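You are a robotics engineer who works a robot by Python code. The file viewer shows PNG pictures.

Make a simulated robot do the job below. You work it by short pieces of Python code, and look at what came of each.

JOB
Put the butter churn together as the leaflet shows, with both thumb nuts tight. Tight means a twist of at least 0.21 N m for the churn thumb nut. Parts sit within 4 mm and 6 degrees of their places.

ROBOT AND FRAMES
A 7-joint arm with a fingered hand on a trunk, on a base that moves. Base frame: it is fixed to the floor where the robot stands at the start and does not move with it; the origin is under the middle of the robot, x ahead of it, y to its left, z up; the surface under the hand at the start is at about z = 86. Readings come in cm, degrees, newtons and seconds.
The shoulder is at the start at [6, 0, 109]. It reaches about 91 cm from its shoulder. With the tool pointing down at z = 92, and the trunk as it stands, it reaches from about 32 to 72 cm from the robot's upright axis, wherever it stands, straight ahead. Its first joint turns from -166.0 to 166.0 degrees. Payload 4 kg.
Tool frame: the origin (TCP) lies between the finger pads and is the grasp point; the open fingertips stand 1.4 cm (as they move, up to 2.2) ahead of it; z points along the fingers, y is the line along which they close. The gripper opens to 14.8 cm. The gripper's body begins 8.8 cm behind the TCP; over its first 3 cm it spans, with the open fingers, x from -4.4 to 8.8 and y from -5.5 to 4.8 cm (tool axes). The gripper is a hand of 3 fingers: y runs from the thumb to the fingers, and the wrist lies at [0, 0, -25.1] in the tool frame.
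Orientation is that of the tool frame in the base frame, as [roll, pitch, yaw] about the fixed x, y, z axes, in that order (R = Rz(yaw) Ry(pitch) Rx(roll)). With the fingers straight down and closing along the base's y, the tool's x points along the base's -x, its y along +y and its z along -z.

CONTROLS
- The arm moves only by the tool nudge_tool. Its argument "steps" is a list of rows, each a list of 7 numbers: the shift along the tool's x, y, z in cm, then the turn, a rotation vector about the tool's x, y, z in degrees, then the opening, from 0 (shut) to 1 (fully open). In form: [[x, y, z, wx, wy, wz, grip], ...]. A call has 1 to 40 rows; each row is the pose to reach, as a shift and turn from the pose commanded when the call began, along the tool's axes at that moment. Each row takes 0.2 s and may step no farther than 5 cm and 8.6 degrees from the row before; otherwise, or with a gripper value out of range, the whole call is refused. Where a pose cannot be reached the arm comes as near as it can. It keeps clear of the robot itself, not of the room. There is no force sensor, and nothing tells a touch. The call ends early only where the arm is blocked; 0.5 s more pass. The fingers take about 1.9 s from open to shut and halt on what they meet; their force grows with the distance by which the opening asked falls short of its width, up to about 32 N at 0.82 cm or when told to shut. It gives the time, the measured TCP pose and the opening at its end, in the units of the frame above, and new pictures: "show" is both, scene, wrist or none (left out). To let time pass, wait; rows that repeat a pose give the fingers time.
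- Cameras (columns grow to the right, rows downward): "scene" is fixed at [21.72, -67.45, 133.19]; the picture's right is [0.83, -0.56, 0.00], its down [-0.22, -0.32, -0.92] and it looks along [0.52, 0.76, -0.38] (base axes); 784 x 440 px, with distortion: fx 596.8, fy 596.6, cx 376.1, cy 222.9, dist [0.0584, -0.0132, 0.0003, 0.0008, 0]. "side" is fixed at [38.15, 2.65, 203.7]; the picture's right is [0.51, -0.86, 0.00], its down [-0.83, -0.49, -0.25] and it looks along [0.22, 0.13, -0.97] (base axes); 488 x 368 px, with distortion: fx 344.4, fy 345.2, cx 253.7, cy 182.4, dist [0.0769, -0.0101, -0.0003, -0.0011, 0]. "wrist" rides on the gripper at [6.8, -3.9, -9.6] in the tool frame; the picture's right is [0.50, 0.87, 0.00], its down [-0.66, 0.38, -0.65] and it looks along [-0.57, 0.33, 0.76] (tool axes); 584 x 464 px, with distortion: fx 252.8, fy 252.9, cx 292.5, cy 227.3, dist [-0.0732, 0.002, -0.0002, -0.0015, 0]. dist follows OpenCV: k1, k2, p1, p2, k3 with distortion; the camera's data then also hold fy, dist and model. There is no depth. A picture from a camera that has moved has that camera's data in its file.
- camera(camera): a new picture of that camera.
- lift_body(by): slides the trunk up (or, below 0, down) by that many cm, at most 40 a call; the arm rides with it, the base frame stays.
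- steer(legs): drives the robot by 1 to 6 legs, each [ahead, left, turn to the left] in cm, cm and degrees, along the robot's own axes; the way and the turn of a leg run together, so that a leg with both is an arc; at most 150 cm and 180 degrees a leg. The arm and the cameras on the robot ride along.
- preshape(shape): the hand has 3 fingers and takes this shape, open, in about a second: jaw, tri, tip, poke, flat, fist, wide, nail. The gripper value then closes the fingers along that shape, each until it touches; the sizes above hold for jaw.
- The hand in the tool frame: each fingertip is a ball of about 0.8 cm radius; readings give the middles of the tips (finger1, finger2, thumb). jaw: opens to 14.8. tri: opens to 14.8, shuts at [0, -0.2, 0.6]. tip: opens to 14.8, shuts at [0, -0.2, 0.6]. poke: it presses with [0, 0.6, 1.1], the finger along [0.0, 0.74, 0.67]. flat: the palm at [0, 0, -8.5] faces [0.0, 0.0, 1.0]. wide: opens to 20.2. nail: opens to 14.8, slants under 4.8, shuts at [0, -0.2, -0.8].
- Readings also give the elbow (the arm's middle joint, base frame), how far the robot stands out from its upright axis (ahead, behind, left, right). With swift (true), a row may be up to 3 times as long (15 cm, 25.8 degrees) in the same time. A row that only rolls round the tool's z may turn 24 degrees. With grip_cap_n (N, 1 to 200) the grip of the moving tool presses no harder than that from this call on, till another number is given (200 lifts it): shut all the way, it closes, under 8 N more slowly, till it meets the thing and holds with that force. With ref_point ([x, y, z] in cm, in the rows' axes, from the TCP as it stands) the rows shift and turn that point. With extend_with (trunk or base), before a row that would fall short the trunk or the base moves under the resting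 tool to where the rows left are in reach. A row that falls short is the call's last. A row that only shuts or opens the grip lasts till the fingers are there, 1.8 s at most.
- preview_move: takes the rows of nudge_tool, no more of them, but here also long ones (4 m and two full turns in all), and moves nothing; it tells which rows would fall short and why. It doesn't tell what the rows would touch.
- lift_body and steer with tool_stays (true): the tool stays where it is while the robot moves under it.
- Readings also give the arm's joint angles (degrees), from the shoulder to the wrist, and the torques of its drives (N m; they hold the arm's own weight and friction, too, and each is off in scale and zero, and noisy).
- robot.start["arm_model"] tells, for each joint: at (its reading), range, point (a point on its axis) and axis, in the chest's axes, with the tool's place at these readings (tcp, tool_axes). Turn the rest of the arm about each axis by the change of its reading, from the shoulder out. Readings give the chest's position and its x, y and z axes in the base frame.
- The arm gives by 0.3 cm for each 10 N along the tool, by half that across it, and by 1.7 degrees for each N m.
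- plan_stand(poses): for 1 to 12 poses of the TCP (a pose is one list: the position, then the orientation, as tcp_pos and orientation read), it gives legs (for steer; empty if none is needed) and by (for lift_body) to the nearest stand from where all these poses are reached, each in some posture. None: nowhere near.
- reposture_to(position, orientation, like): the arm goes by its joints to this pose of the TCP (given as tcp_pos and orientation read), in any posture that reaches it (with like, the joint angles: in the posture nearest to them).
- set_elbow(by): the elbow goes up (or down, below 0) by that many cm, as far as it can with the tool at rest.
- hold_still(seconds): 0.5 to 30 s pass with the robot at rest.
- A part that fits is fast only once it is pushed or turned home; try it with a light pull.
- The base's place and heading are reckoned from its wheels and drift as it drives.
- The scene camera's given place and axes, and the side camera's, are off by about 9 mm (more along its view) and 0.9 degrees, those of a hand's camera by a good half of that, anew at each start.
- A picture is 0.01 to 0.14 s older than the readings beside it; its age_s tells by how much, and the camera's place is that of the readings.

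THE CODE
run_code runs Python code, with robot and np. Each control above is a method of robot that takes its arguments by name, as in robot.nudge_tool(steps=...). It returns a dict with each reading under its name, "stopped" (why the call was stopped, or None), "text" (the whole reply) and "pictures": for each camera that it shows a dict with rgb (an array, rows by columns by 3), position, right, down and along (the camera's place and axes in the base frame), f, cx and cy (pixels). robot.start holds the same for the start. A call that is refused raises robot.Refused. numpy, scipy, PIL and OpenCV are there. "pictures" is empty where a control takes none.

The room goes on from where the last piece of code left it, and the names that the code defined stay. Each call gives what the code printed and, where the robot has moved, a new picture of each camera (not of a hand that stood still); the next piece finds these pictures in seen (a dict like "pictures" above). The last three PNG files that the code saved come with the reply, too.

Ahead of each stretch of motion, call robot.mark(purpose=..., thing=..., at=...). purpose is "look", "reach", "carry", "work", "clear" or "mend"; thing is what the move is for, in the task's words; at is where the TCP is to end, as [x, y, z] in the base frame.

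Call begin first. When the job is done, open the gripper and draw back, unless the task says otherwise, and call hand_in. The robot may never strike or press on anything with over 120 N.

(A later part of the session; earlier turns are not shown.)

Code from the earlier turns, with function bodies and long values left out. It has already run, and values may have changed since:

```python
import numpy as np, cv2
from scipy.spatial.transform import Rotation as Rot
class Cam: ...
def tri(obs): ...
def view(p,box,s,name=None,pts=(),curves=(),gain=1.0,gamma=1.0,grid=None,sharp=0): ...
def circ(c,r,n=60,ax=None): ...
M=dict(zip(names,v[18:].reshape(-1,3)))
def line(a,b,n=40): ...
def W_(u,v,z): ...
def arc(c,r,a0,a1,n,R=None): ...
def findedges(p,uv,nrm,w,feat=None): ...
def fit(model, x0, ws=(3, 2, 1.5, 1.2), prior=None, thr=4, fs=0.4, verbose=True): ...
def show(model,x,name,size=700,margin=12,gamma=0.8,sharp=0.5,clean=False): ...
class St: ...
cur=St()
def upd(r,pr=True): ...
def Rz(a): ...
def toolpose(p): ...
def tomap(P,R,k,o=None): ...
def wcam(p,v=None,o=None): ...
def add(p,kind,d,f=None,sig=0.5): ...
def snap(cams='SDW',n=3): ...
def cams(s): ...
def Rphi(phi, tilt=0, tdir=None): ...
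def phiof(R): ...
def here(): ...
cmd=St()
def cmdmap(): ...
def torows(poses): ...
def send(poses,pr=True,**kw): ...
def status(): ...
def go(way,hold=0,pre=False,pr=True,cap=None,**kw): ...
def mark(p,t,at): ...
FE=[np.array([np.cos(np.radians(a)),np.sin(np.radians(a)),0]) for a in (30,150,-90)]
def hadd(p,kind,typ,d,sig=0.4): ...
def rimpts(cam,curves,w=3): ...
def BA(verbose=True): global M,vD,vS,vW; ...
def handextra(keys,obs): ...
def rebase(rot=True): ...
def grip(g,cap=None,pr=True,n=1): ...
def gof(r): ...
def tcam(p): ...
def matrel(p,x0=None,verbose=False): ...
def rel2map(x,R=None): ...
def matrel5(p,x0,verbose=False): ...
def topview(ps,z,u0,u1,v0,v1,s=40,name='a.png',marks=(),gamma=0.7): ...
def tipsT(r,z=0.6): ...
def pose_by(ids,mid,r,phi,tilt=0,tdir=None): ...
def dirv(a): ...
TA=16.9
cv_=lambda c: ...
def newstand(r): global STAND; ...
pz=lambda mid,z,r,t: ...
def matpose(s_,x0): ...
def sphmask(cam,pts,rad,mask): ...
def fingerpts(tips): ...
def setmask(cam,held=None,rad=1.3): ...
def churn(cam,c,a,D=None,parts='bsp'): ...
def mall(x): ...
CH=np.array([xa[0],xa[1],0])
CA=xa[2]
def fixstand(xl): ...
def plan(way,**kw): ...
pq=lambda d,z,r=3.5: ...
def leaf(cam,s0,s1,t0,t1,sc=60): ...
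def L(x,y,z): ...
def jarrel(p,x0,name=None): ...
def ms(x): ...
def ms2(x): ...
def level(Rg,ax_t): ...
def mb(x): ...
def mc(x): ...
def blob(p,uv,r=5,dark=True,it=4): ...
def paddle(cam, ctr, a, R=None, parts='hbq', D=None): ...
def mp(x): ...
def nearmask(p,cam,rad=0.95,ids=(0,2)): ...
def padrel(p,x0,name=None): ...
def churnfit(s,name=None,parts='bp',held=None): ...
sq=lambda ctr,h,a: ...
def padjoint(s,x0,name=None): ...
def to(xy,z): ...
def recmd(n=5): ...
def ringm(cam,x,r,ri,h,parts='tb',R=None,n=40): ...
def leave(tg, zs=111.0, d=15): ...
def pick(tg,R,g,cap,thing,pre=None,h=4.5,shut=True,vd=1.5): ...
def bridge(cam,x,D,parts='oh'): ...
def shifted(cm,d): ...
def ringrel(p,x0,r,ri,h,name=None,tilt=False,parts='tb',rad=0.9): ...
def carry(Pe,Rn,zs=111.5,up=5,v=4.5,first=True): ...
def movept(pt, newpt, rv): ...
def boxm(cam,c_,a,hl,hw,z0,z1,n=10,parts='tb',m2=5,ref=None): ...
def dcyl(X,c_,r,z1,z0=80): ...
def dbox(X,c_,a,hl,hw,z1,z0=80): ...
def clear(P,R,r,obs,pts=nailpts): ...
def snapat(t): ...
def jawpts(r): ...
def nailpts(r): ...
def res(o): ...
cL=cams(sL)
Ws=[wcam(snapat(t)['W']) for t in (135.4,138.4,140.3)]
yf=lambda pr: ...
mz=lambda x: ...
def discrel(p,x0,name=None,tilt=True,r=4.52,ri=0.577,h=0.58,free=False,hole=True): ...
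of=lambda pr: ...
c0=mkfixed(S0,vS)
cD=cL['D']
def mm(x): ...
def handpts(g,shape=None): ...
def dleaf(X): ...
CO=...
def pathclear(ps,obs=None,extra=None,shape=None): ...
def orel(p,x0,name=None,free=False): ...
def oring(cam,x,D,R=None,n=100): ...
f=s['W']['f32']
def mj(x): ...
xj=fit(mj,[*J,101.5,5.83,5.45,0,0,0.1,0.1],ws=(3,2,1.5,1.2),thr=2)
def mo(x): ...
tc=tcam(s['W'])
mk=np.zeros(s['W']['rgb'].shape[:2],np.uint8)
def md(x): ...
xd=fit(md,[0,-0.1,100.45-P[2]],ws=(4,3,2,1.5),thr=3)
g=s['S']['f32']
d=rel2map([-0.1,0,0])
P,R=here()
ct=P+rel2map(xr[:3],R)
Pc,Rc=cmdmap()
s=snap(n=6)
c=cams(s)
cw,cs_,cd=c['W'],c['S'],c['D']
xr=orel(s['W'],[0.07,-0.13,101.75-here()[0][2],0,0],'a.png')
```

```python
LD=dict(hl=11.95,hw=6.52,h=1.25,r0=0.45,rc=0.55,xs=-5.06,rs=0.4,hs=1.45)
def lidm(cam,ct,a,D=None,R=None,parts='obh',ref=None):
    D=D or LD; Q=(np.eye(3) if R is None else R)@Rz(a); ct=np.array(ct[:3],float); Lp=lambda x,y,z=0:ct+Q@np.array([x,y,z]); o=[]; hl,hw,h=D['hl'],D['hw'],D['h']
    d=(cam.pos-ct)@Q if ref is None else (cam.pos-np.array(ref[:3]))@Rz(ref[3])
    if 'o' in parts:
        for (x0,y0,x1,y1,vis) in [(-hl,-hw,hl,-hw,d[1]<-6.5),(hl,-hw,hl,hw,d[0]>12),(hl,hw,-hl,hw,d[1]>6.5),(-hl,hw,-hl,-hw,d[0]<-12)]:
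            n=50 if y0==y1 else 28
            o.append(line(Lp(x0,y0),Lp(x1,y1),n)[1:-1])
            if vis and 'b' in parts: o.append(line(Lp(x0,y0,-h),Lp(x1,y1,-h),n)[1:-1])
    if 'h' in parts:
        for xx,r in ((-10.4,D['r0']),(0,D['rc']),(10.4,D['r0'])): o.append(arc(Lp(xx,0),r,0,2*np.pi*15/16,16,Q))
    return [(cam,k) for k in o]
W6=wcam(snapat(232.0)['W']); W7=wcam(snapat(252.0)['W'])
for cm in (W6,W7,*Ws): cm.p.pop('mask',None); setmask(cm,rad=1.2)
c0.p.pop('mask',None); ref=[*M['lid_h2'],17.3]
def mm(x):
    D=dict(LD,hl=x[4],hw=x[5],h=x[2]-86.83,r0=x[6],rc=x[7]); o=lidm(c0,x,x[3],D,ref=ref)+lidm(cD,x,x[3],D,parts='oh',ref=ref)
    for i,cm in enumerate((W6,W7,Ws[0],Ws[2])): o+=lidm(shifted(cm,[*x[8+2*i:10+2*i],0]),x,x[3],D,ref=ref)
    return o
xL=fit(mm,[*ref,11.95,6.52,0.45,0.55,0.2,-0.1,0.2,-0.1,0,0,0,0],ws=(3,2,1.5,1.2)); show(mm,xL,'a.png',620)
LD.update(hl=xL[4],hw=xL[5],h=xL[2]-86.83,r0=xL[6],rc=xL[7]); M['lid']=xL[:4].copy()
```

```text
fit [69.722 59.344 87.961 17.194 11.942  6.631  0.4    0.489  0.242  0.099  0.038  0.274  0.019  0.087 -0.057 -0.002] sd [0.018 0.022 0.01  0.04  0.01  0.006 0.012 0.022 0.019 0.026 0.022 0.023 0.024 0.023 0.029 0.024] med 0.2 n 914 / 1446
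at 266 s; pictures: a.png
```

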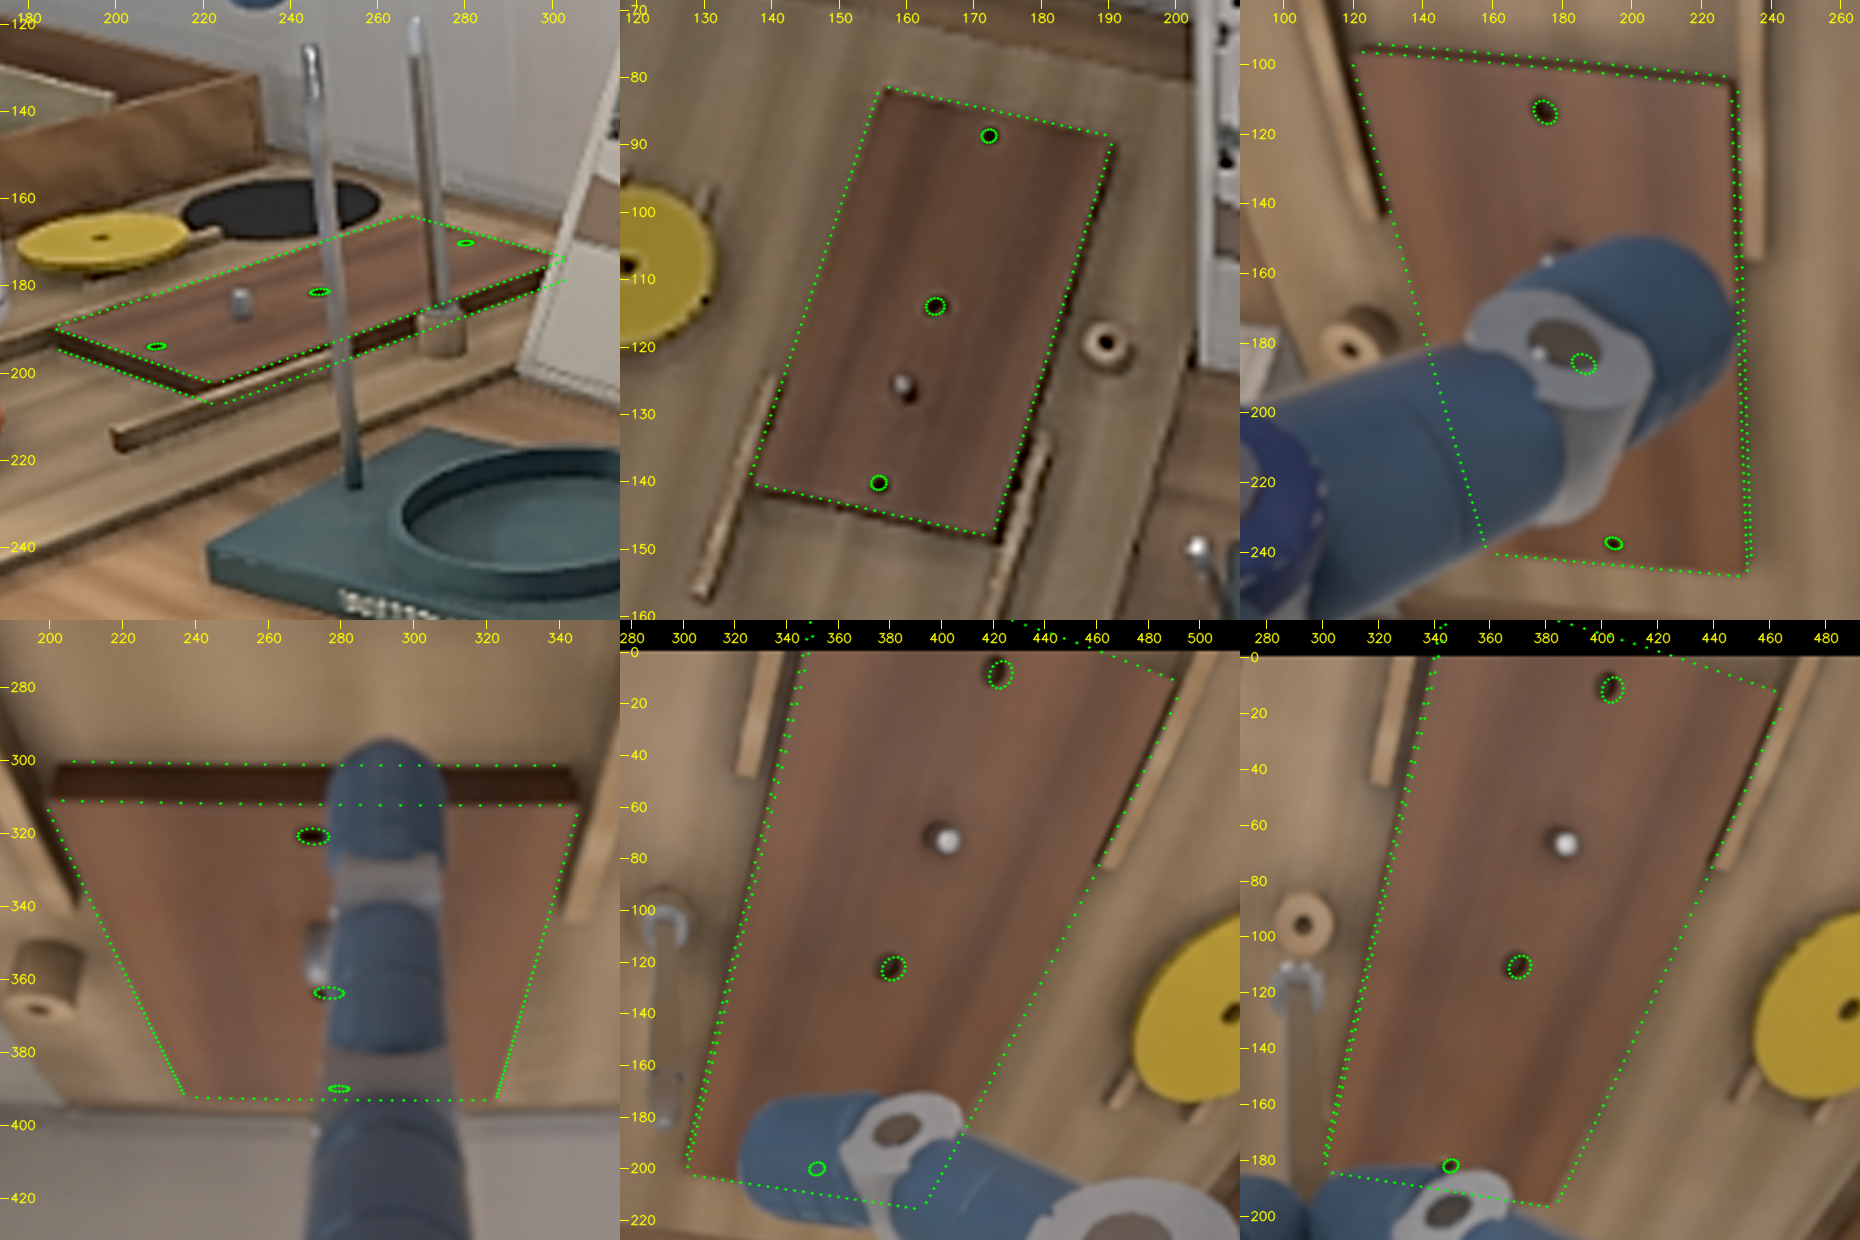

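```python
th=16.0; cdist=0.85
Lc=np.array([*M['lid'][:2],0])-[0.15,0.15,0]; La=M['lid'][3]
sB,sC,cA=np.sin(np.radians(th+120)),-np.sin(np.radians(th+240)),np.cos(np.radians(th))
rr=2*(LD['hw']+cdist)/(sB+sC); y0=LD['hw']+cdist-sB*rr; x0=LD['hl']+cdist-cA*(rr-0.15); print(rr,x0,y0)
def widez(r): return -8.7+np.sqrt(10.37**2-(r-3.7)**2)
tg=Lc+Rz(La)@[x0,y0,0]+[0,0,86.8+0.9+widez(rr-0.2)]; Rg=Rphi(La+th+240); print(tg)
def widepts(r):
    o=[];rad=[]
    for e in FE:
        o+=list(np.linspace(e*r+[0,0,widez(r)],e*3.7+[0,0,-8.7],20)); rad+=list(np.linspace(0.9,1.2,20))
    return np.array(o),np.array(rad)
LO={'holder':lambda X:dcyl(X,M['holder']-[0.1,0.1,0],1.2,88.9),'stL':lambda X:dbox(X,W_(71.8,43.7,0),TA,6.6,0.42,87.8),'stR':lambda X:dbox(X,W_(71.8,28.7,0),TA,6.6,0.42,87.8),'leaf':dleaf}
print(clear(tg,Rg,9.7,LO,widepts))
Qp=Rz(CA+180-La); Pp=CH+Qp@(tg-Lc); Pp[2]=tg[2]+101.7-86.8; print(Pp,clear(Pp,Qp@Rg,8.6,CO,widepts))
mark('reach','lid',tg)
r=robot.preshape(shape='wide'); upd(r,False); cmd.g=1.0; print(r['fingertips'],r['width'])
way=[dict(P=leave(tg,112,18),b=7),dict(P=tg+[-1,-1,10],R=Rg,b=4),dict(P=tg+[0,0,3.2],g=(9.7-0.8)/10.1,v=2.5)]
ps=plan(way,v=4.5,acc=1.1); hp=handpts; handpts=lambda g,shape=None:(np.vstack([widepts(0.8+10.1*g)[0],[[0,0,-z] for z in range(13,28,2)]+[[7.5,-4.3,-10.5]]]),np.r_[widepts(10)[1],[4.9]*8,2.8]); print(len(ps),pathclear(ps))
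```

```text
8.986345084764926 4.298167115905029 1.238486198811847
[73.312 61.648 88.037]
{'holder': 0.58, 'stL': 1.81, 'stR': 6.48, 'leaf': 5.16}
[ 62.24   27.371 102.937] {'postL': 1.41, 'postR': 9.86, 'shaft': 3.88, 'jar': 0.62, 'leaf': 14.48, 'wall': 27.31}
[[9.43, 5.48, -1.15], [-9.45, 5.43, -1.11], [0.08, -10.8, -1.29]] 20.01
24 {'postL': (4.15, 8), 'postR': (5.59, 1), 'shaft': (5.77, 3), 'jar': (9.23, 7), 'leaf': (4.2, 13), 'wall': (6.02, 23)}
at 267 s; pictures: scene, wrist, side
```

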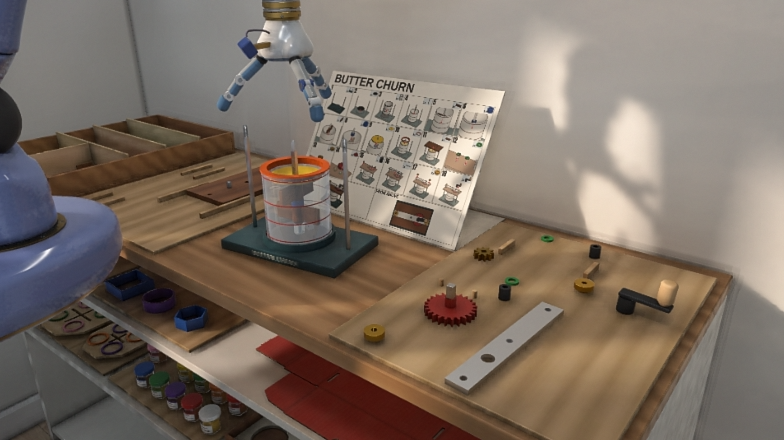

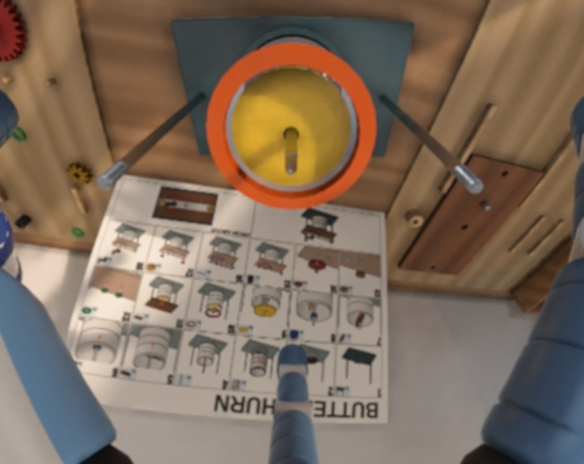

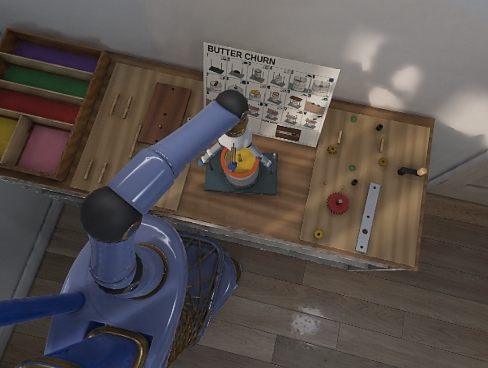

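```python
go(way,v=4.5,acc=1.1)
s=snap(n=5); c=cams(s); print(here()[0]); cw,cs_=c['W'],c['S']
view(s['S'],(190,100,330,215),8,'b.png',gamma=0.8,sharp=0.8,grid=10)
```

```text
t 271.8 map [73.41 61.75 91.27] phi -86.7 meas-cmd [0.1  0.1  0.03] [-0.13 -0.04  0.12] w 17.98 g 0.881 
  q [-15.8, 56.8, -4.9, 64.2, 4.6, 59.1, 54.0] tq [-0.31, -19.51, -0.26, -6.14, 0.08, -0.11, -0.06] chest z 114.4 
  tips [[8.27, 4.79, -0.29], [-8.25, 4.75, -0.22], [-0.03, -9.68, -0.46]]
[73.468 61.852 91.276]
at 272 s; pictures: scene, wrist, side, b.png
```

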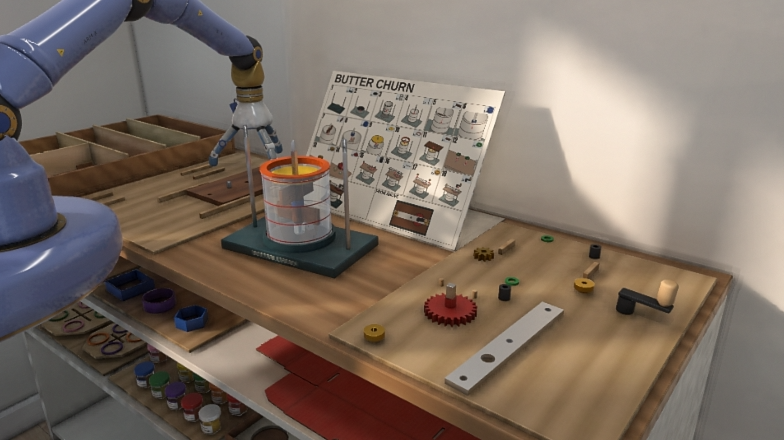

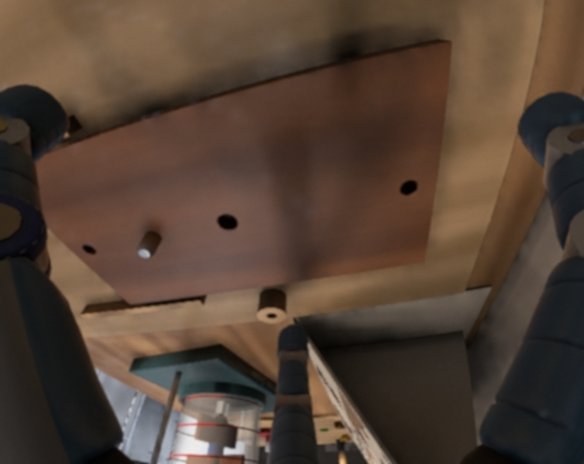

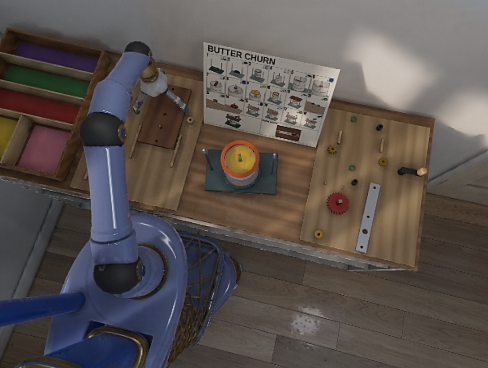

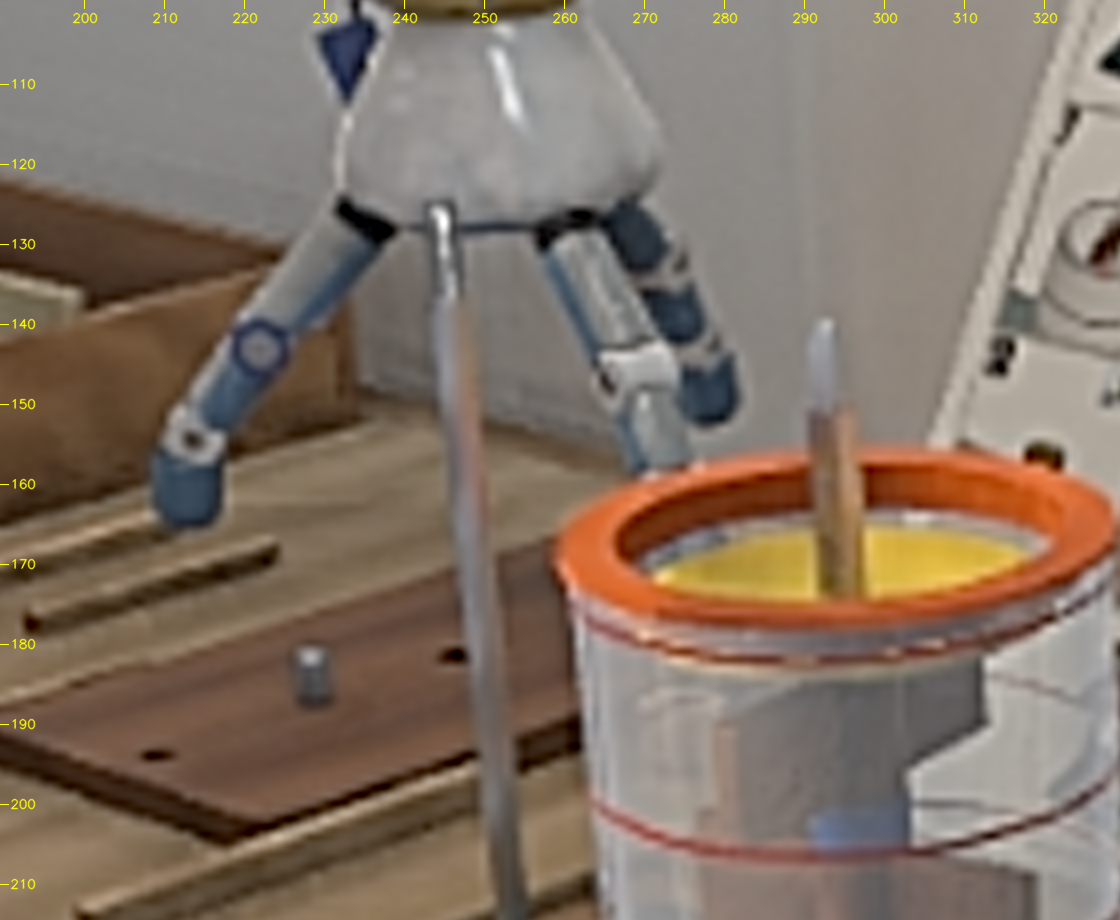

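```python
def lidrel(p,x0,name=None,tilt=True,parts='obh',ws=(5,3,2,1.5)):
    cam=tcam(p); mk=np.zeros(p['rgb'].shape[:2],np.uint8); pts=[]
    for i,t in enumerate(p['tips']):
        if i==1: pts+=list(np.linspace(t,FE[i]*3.7+[0,0,-8.7],14)+FE[i]*0.3)[2:]; continue
        r=t[:2]@FE[i][:2]; J=[t,FE[i]*(r-0.1)+[0,0,t[2]-2.2],FE[i]*(0.5*r+2.7)+[0,0,-5.0],FE[i]*3.7+[0,0,-8.7]]
        for a,b in zip(J[:-1],J[1:]): pts+=list(np.linspace(a,b,7))
    sphmask(cam,np.array(pts)@Rphi(0).T,1.2,mk); p['mask']=mk>0; ref=list(x0[:4])
    def mm(x): return lidm(cam,x,x[3],R=Rot.from_rotvec(np.radians([x[4],x[5],0])).as_matrix(),parts=parts,ref=ref)
    x=fit(mm,x0,ws=ws,thr=3,prior=[2,2,2,10]+([10,10] if tilt else [0.01,0.01]))
    if name: show(mm,x,name,1000,margin=5)
    return x
P,R=here(); g0=Rz(-phiof(R))@(np.array([*Lc[:2],87.96])-P)
xl_=lidrel(s['W'],[*g0,La-phiof(R),0,0],'a.png'); print(g0)
want=-Rz(xl_[3])@[x0,y0,0]; print('want',want,'have',xl_[:3], 'yaw want',-(th+240)+360)
```

```text
fit [  2.599  -3.923  -3.33  103.9    -0.357   0.426] sd [0.004 0.01  0.009 0.036 0.053 0.092] med 0.19 n 189 / 244
[ 2.438 -4.038 -3.316]
want [ 2.235 -3.875  0.   ] have [ 2.599 -3.923 -3.33 ] yaw want 104.0
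at 272 s; pictures: a.png
```

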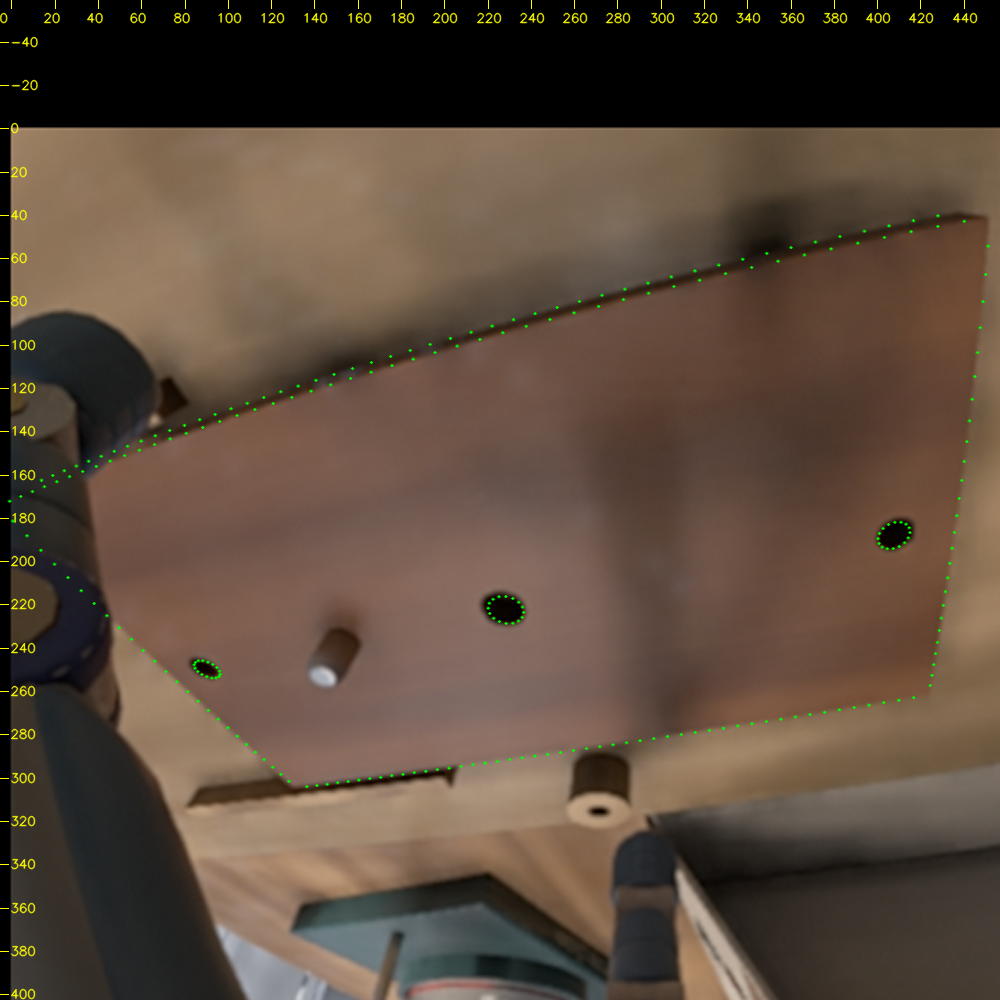

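```python
tc=tcam(s['W']); hd=tc.onz((272.5,315),xl_[2]+0.9); d=np.r_[xl_[:2]-want[:2],0]
print('holder rel after',hd-d,'gap to tip',np.hypot(*(hd-d)[:2]-[9.55,0])-1.17-0.9)
Pc,Rc=cmdmap(); dm=rel2map(d)
go([dict(P=Pc+dm+[0,0,-1.2],b=0.5),dict(P=Pc+dm+[0,0,-3.4])],v=1.2,acc=0.6)
grip(0,cap=20)
s=snap(n=4); c=cams(s); print(here()[0]); cw,cs_=c['W'],c['S']
xl_=lidrel(s['W'],[*want[:2],0.07,104,0,0],'a.png')
view(s['S'],(190,100,330,215),8,'b.png',gamma=0.8,sharp=0.8,grid=10)
```

```text
holder rel after [11.14  -1.566 -2.43 ] gap to tip 0.1620756788163188
t 273.1 map [73.44 61.43 87.85] phi -86.7 meas-cmd [0.16 0.15 0.01] [-0.09  0.04  0.12] w 17.53 g 0.881 
  q [-15.4, 59.6, -4.7, 65.0, 4.8, 55.5, 53.5] tq [-0.34, -19.48, -0.36, -5.95, 0.04, -0.13, -0.02] chest z 114.4 
  tips [[8.44, 4.87, -0.28], [-8.46, 4.87, -0.47], [-0.02, -9.72, -0.36]]
t 274.4 map [73.56 61.41 88.01] phi -87.0 meas-cmd [0.28 0.13 0.17] [ 0.04 -0.36 -0.18] w 15.21 g 0.000 
  q [-15.4, 59.4, -4.8, 65.2, 4.9, 55.2, 53.7] tq [-0.49, -17.01, -0.68, -3.9, -0.41, 0.9, -0.35] chest z 114.4 
  tips [[6.88, 3.98, 0.56], [-7.19, 4.2, 0.43], [0.06, -8.56, 0.31]]
[73.583 61.467 88.026]
fit [  2.457  -4.178  -0.244 107.056  -0.495  -0.046] sd [0.008 0.012 0.014 0.07  0.088 0.116] med 0.22 n 98 / 244
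at 274 s; pictures: scene, wrist, side, a.png, b.png
```

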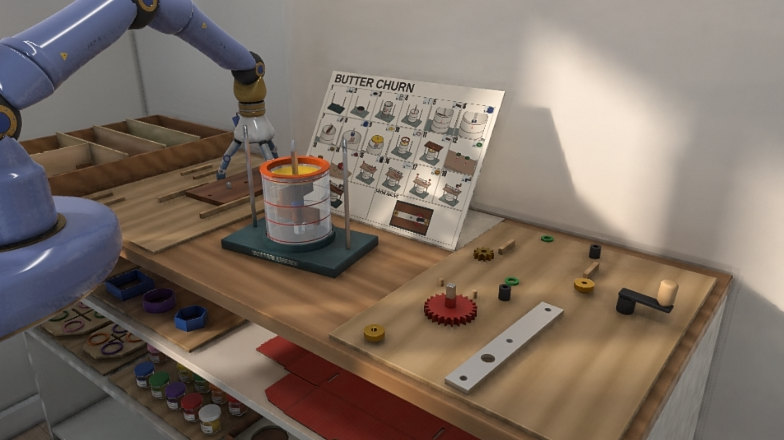

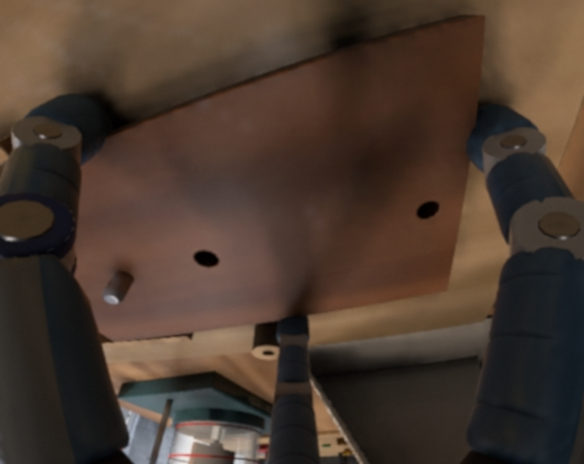

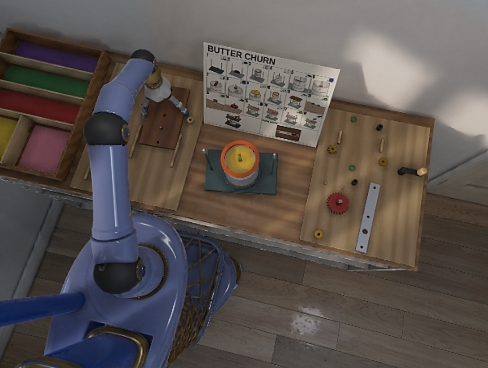

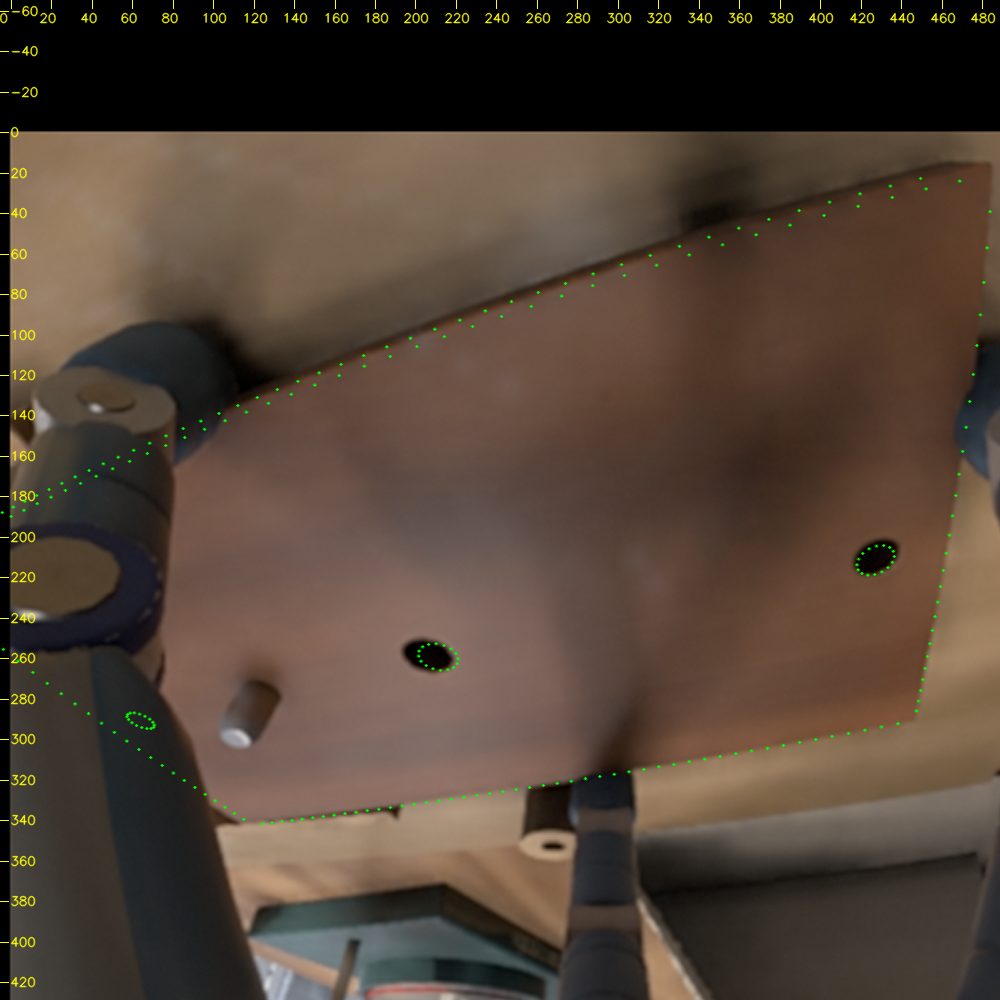

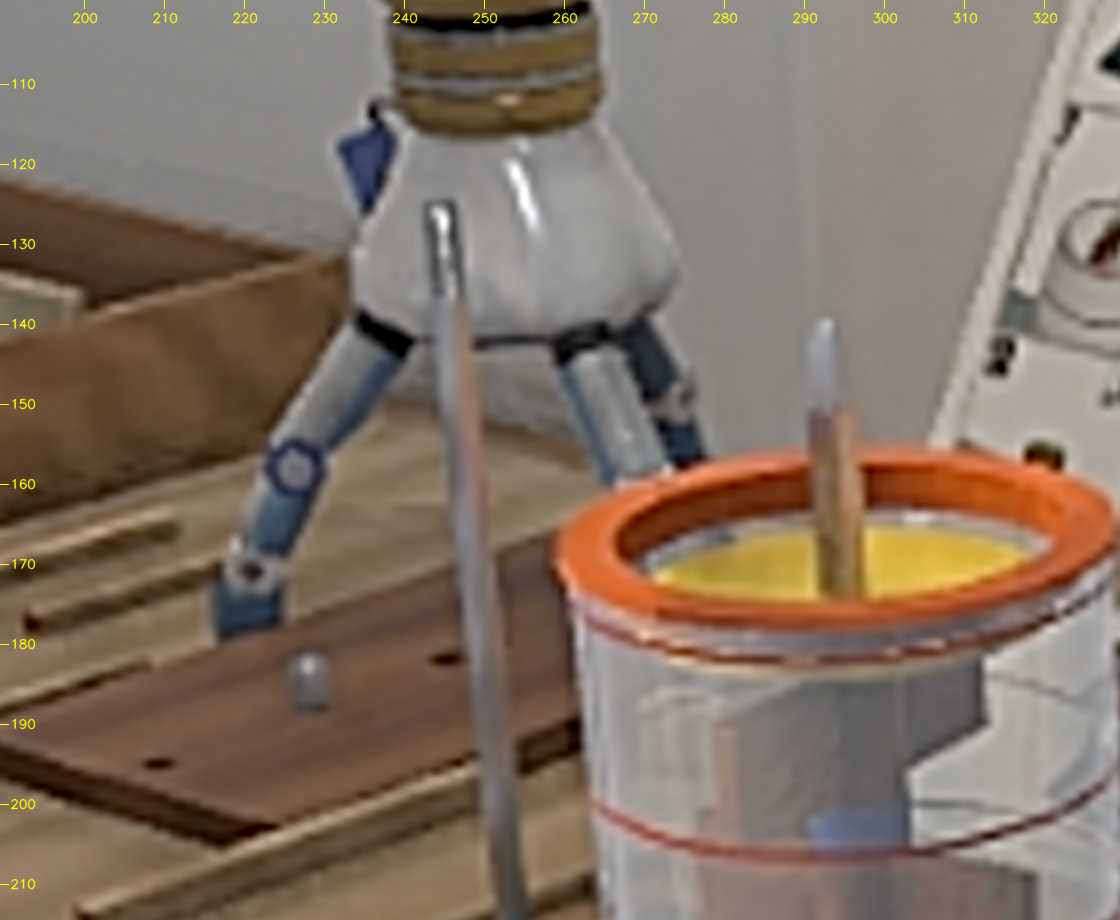

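```python
LD.update(r0=0.45,rc=0.56)
xl_=lidrel(s['W'],[2.3,-4.25,-0.08,107.2,0,0],ws=(6,4,2.5,1.5))
Pc,Rc=cmdmap(); mark('carry','lid',Pp)
send([(Pc+[0,0,z],Rc,0) for z in (0.2,0.45,0.8,1.3,1.9,2.5)])
s=snap(n=4); c=cams(s); print(here()[0]); cw,cs_=c['W'],c['S']
xl2=lidrel(s['W'],xl_,'a.png',ws=(8,5,3,2,1.5))
view(s['S'],(170,100,330,215),7,'b.png',gamma=0.8,sharp=0.8,grid=10)
```

```text
fit [  2.32   -4.271  -0.14  107.085  -0.601  -0.08 ] sd [0.006 0.008 0.011 0.048 0.07  0.079] med 0.19 n 139 / 244
t 276.1 map [73.61 61.17 90.43] phi -86.8 meas-cmd [ 0.33 -0.11  0.09] [-0.27 -0.31  0.02] w 12.97 g 0.000 
  q [-15.5, 57.1, -5.0, 65.3, 4.6, 57.7, 53.5] tq [-2.56, -18.12, 1.45, -5.99, 1.0, 0.22, 0.08] chest z 114.41 
  tips [[4.19, 2.65, 1.19], [-4.53, 2.48, 1.13], [-0.07, -6.15, 0.86]]
[73.641 61.066 90.396]
fit [  0.121  -5.479   1.037 115.919   7.393   0.551] sd [0.802 0.148 0.544 0.933 3.763 8.08 ] med 0.08 n 35 / 244
at 279 s; pictures: scene, wrist, side, a.png, b.png
```

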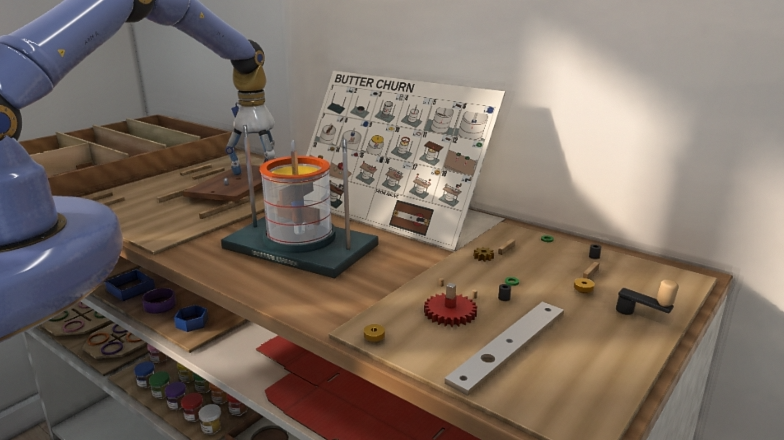

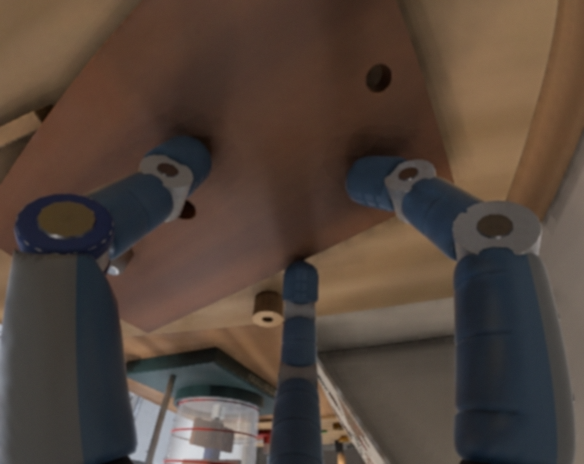

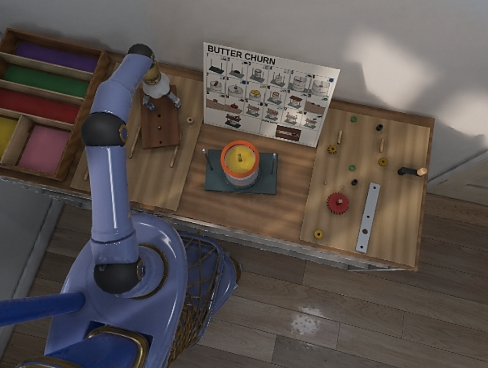

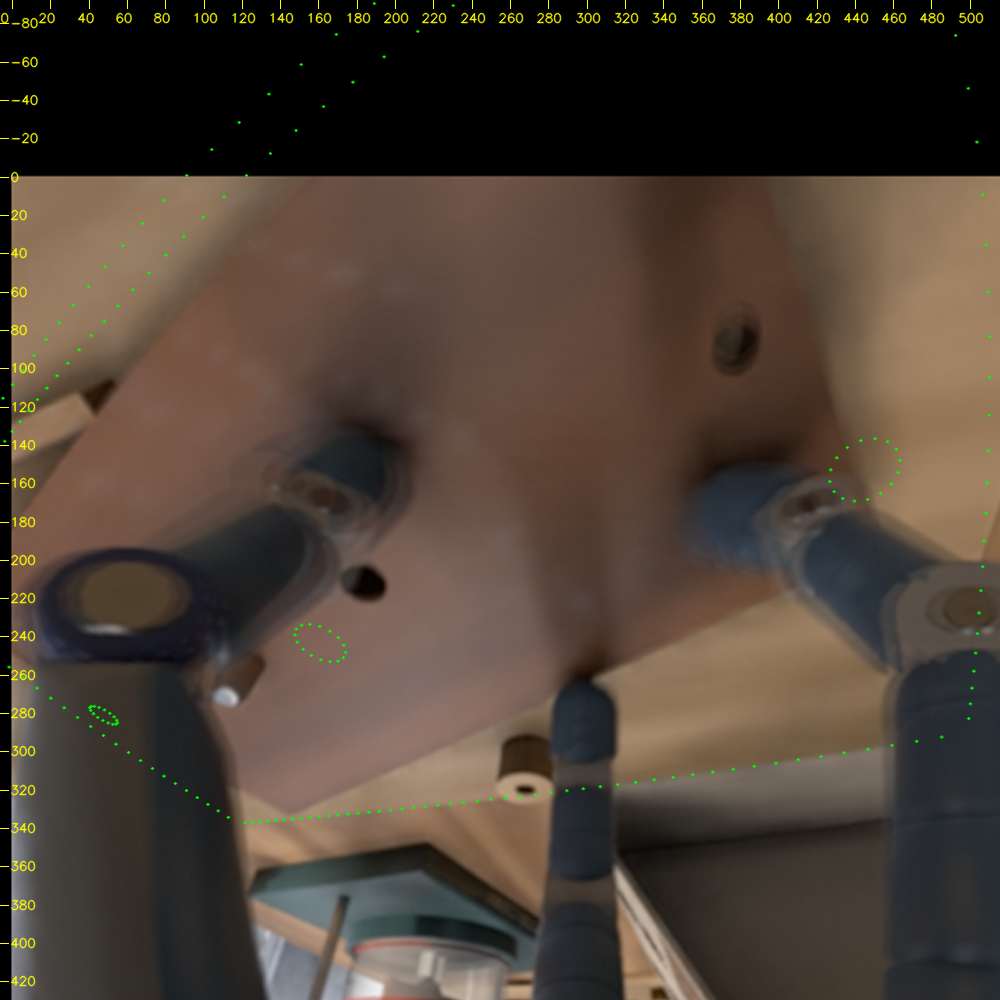

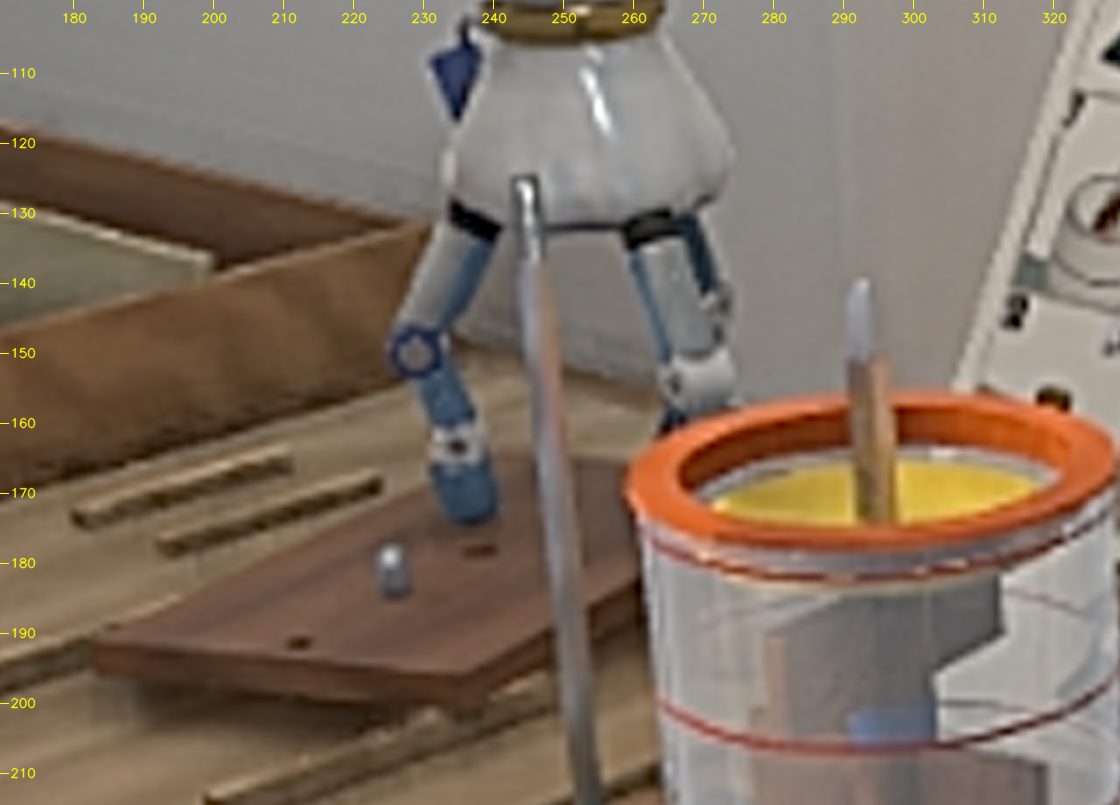

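```python
Pc,Rc=cmdmap(); mark('mend','lid',Pc+[0,0,5])
send([(Pc+[0,0,1.0],Rc,0.3),(Pc+[0,0,2.5],Rc,0.45),(Pc+[0,0,4.0],Rc,0.6),(Pc+[0,0,4.8],Rc,0.75),(Pc+[0,0,5],Rc,0.85)])
s=snap(n=5); c=cams(s); print(here()[0]); cw,cs_,cd=c['W'],c['S'],c['D']
view(s['S'],(170,120,330,225),7,'b.png',gamma=0.8,sharp=0.8,grid=10)
view(s['D'],(110,60,210,175),8,'a.png',gamma=0.8,sharp=0.8,grid=10)
```

```text
t 281.2 map [73.48 61.35 95.34] phi -86.8 meas-cmd [0.2  0.07 0.  ] [-0.13 -0.04  0.02] w 12.04 g 0.850 
  q [-15.6, 53.0, -5.2, 63.9, 4.5, 63.2, 53.6] tq [-0.28, -18.34, -0.41, -6.77, 0.03, 0.02, -0.03] chest z 114.39 
  tips [[6.26, 3.57, 0.65], [-6.2, 3.65, 0.53], [-0.06, -7.31, 0.52]]
[73.45  61.389 95.337]
at 282 s; pictures: scene, wrist, side, b.png, a.png
```

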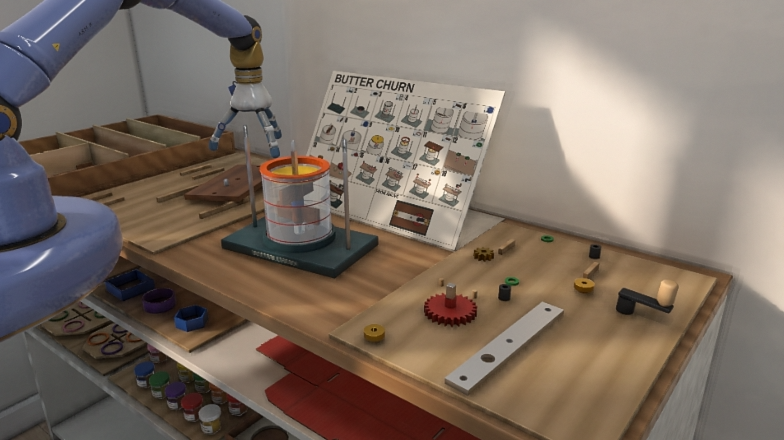

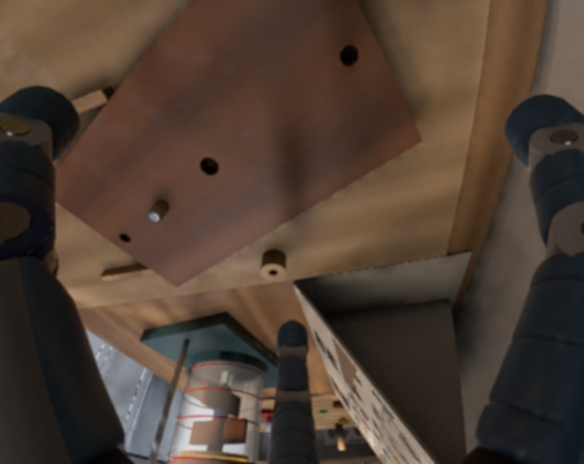

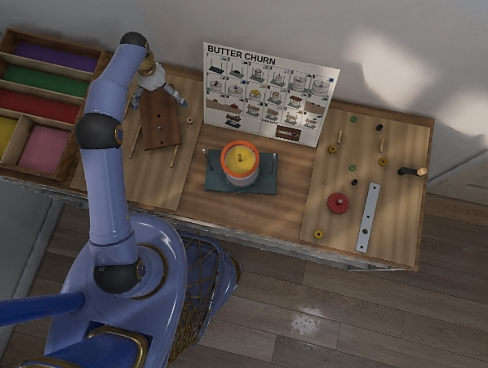

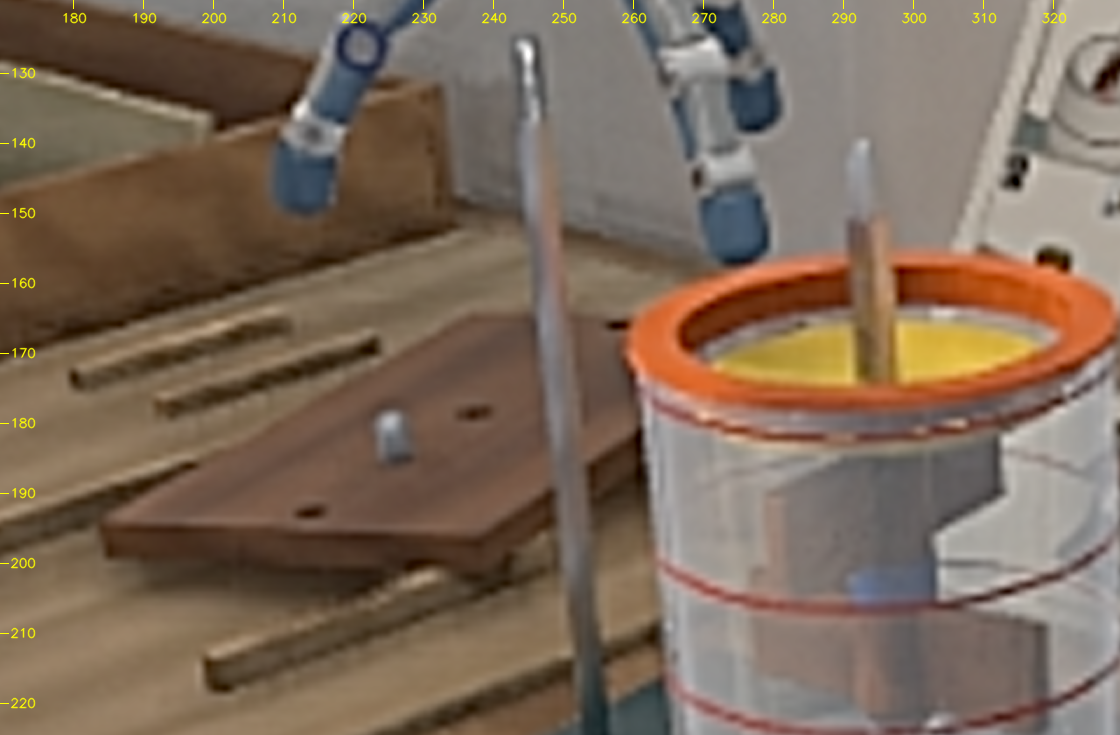

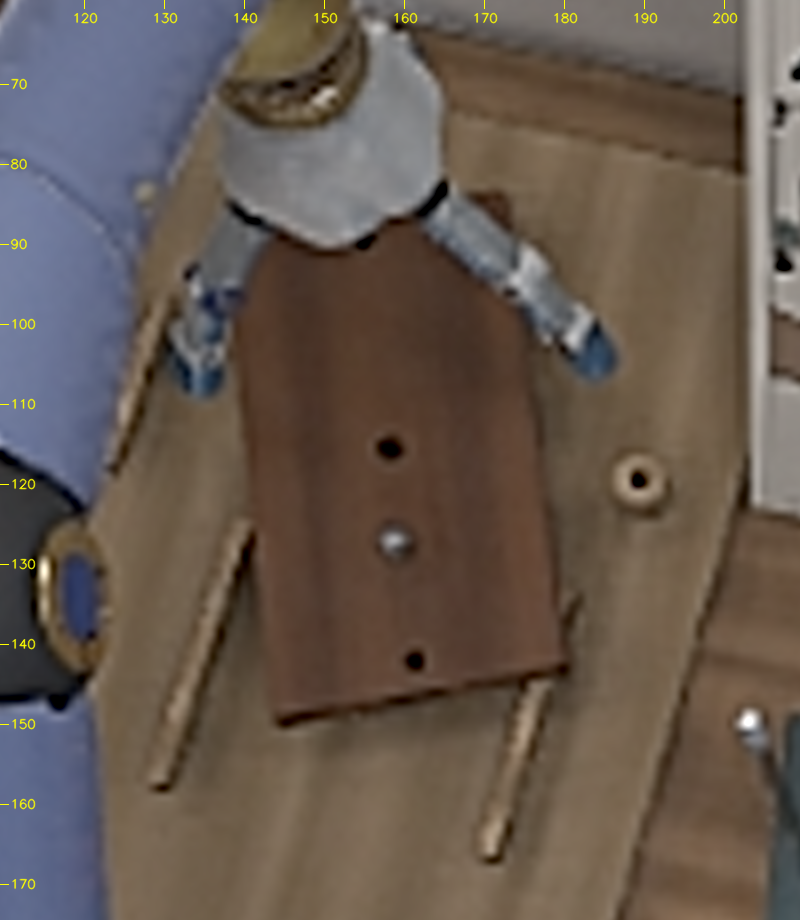

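```python
s=snap(n=6); c=cams(s); cw,cs_,cd=c['W'],c['S'],c['D']; print(cur.r['fingertips'])
setmask(cw,rad=1.5); setmask(cd,rad=1.2); mk=np.zeros(s['S']['rgb'].shape[:2],bool); mk[:,243:]=True; s['S']['mask']=mk
cwS=shifted(cw,[0.2,0.0,0])
h2,e=tri([(cwS,(209.5,166.5)),(cs_,(237.3,178.4)),(cd,(158.2,115.5))]); h0,e0=tri([(cwS,(124.5,238)),(cs_,(214,192.6)),(cd,(161.4,142.2))]); print(h2,e,h0,e0)
a0=np.degrees(np.arctan2(*(h2-h0)[1::-1])); ref=[*h2,a0]
def mm(x):
    R=Rot.from_rotvec(np.radians([x[4],x[5],0])).as_matrix()
    return lidm(cs_,x,x[3],R=R,ref=ref)+lidm(cd,x,x[3],R=R,parts='oh',ref=ref)+lidm(shifted(cw,x[6:9]),x,x[3],R=R,parts='oh',ref=ref)
xL=fit(mm,[*ref,-1.5,0.5,0.2,0,0],ws=(5,3,2,1.5,1.2)); show(mm,xL,'a.png',650)
QL=Rot.from_rotvec(np.radians([xL[4],xL[5],0])).as_matrix()@Rz(xL[3])
for sx,sy in((-1,-1),(-1,1),(1,1),(1,-1)): print(sx,sy,np.round(xL[:3]+QL@[sx*11.94,sy*6.63,0],2))
for nm,v_ in(('stL',43.7),('stR',28.7)):
    print(nm,[np.round(QL.T@(W_(u_,v_,87.7)-xL[:3]),1) for u_ in(65.3,78.3)])
print('holder',QL.T@(M['holder']-xL[:3]))
topview([shifted(cw,xL[6:9]),cd],87.7,62,102,20,58,s=22,name='c.png')
```

```text
[[6.26, 3.57, 0.65], [-6.2, 3.65, 0.53], [-0.06, -7.31, 0.52]]
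[68.165 60.44  88.68 ] [array([-0.4, -0.1]), array([0.9, 0.1]), array([ 0.6, -0.4])] [60.134 53.675 88.896] [array([-0.3, -0.1]), array([0.6, 0.2]), array([ 0.5, -0.3])]
fit [67.982 60.559 88.579 40.091 -3.303 -0.597  0.062  0.106  0.018] sd [0.026 0.037 0.022 0.049 0.114 0.119 0.028 0.039 0.028] med 0.22 n 353 / 662
-1 -1 [63.11 47.82 89.26]
-1 1 [54.58 57.94 88.59]
1 1 [72.85 73.3  87.89]
1 -1 [81.39 63.18 88.57]
stL [array([-13.8,  11.9,  -0.7]), array([-1.8,  6.8, -0.6])]
stR [array([-19.6,  -1.8,  -1.5]), array([-7.7, -6.9, -1.5])]
holder [ -3.463 -11.144  -0.397]
at 282 s; pictures: a.png, c.png
```

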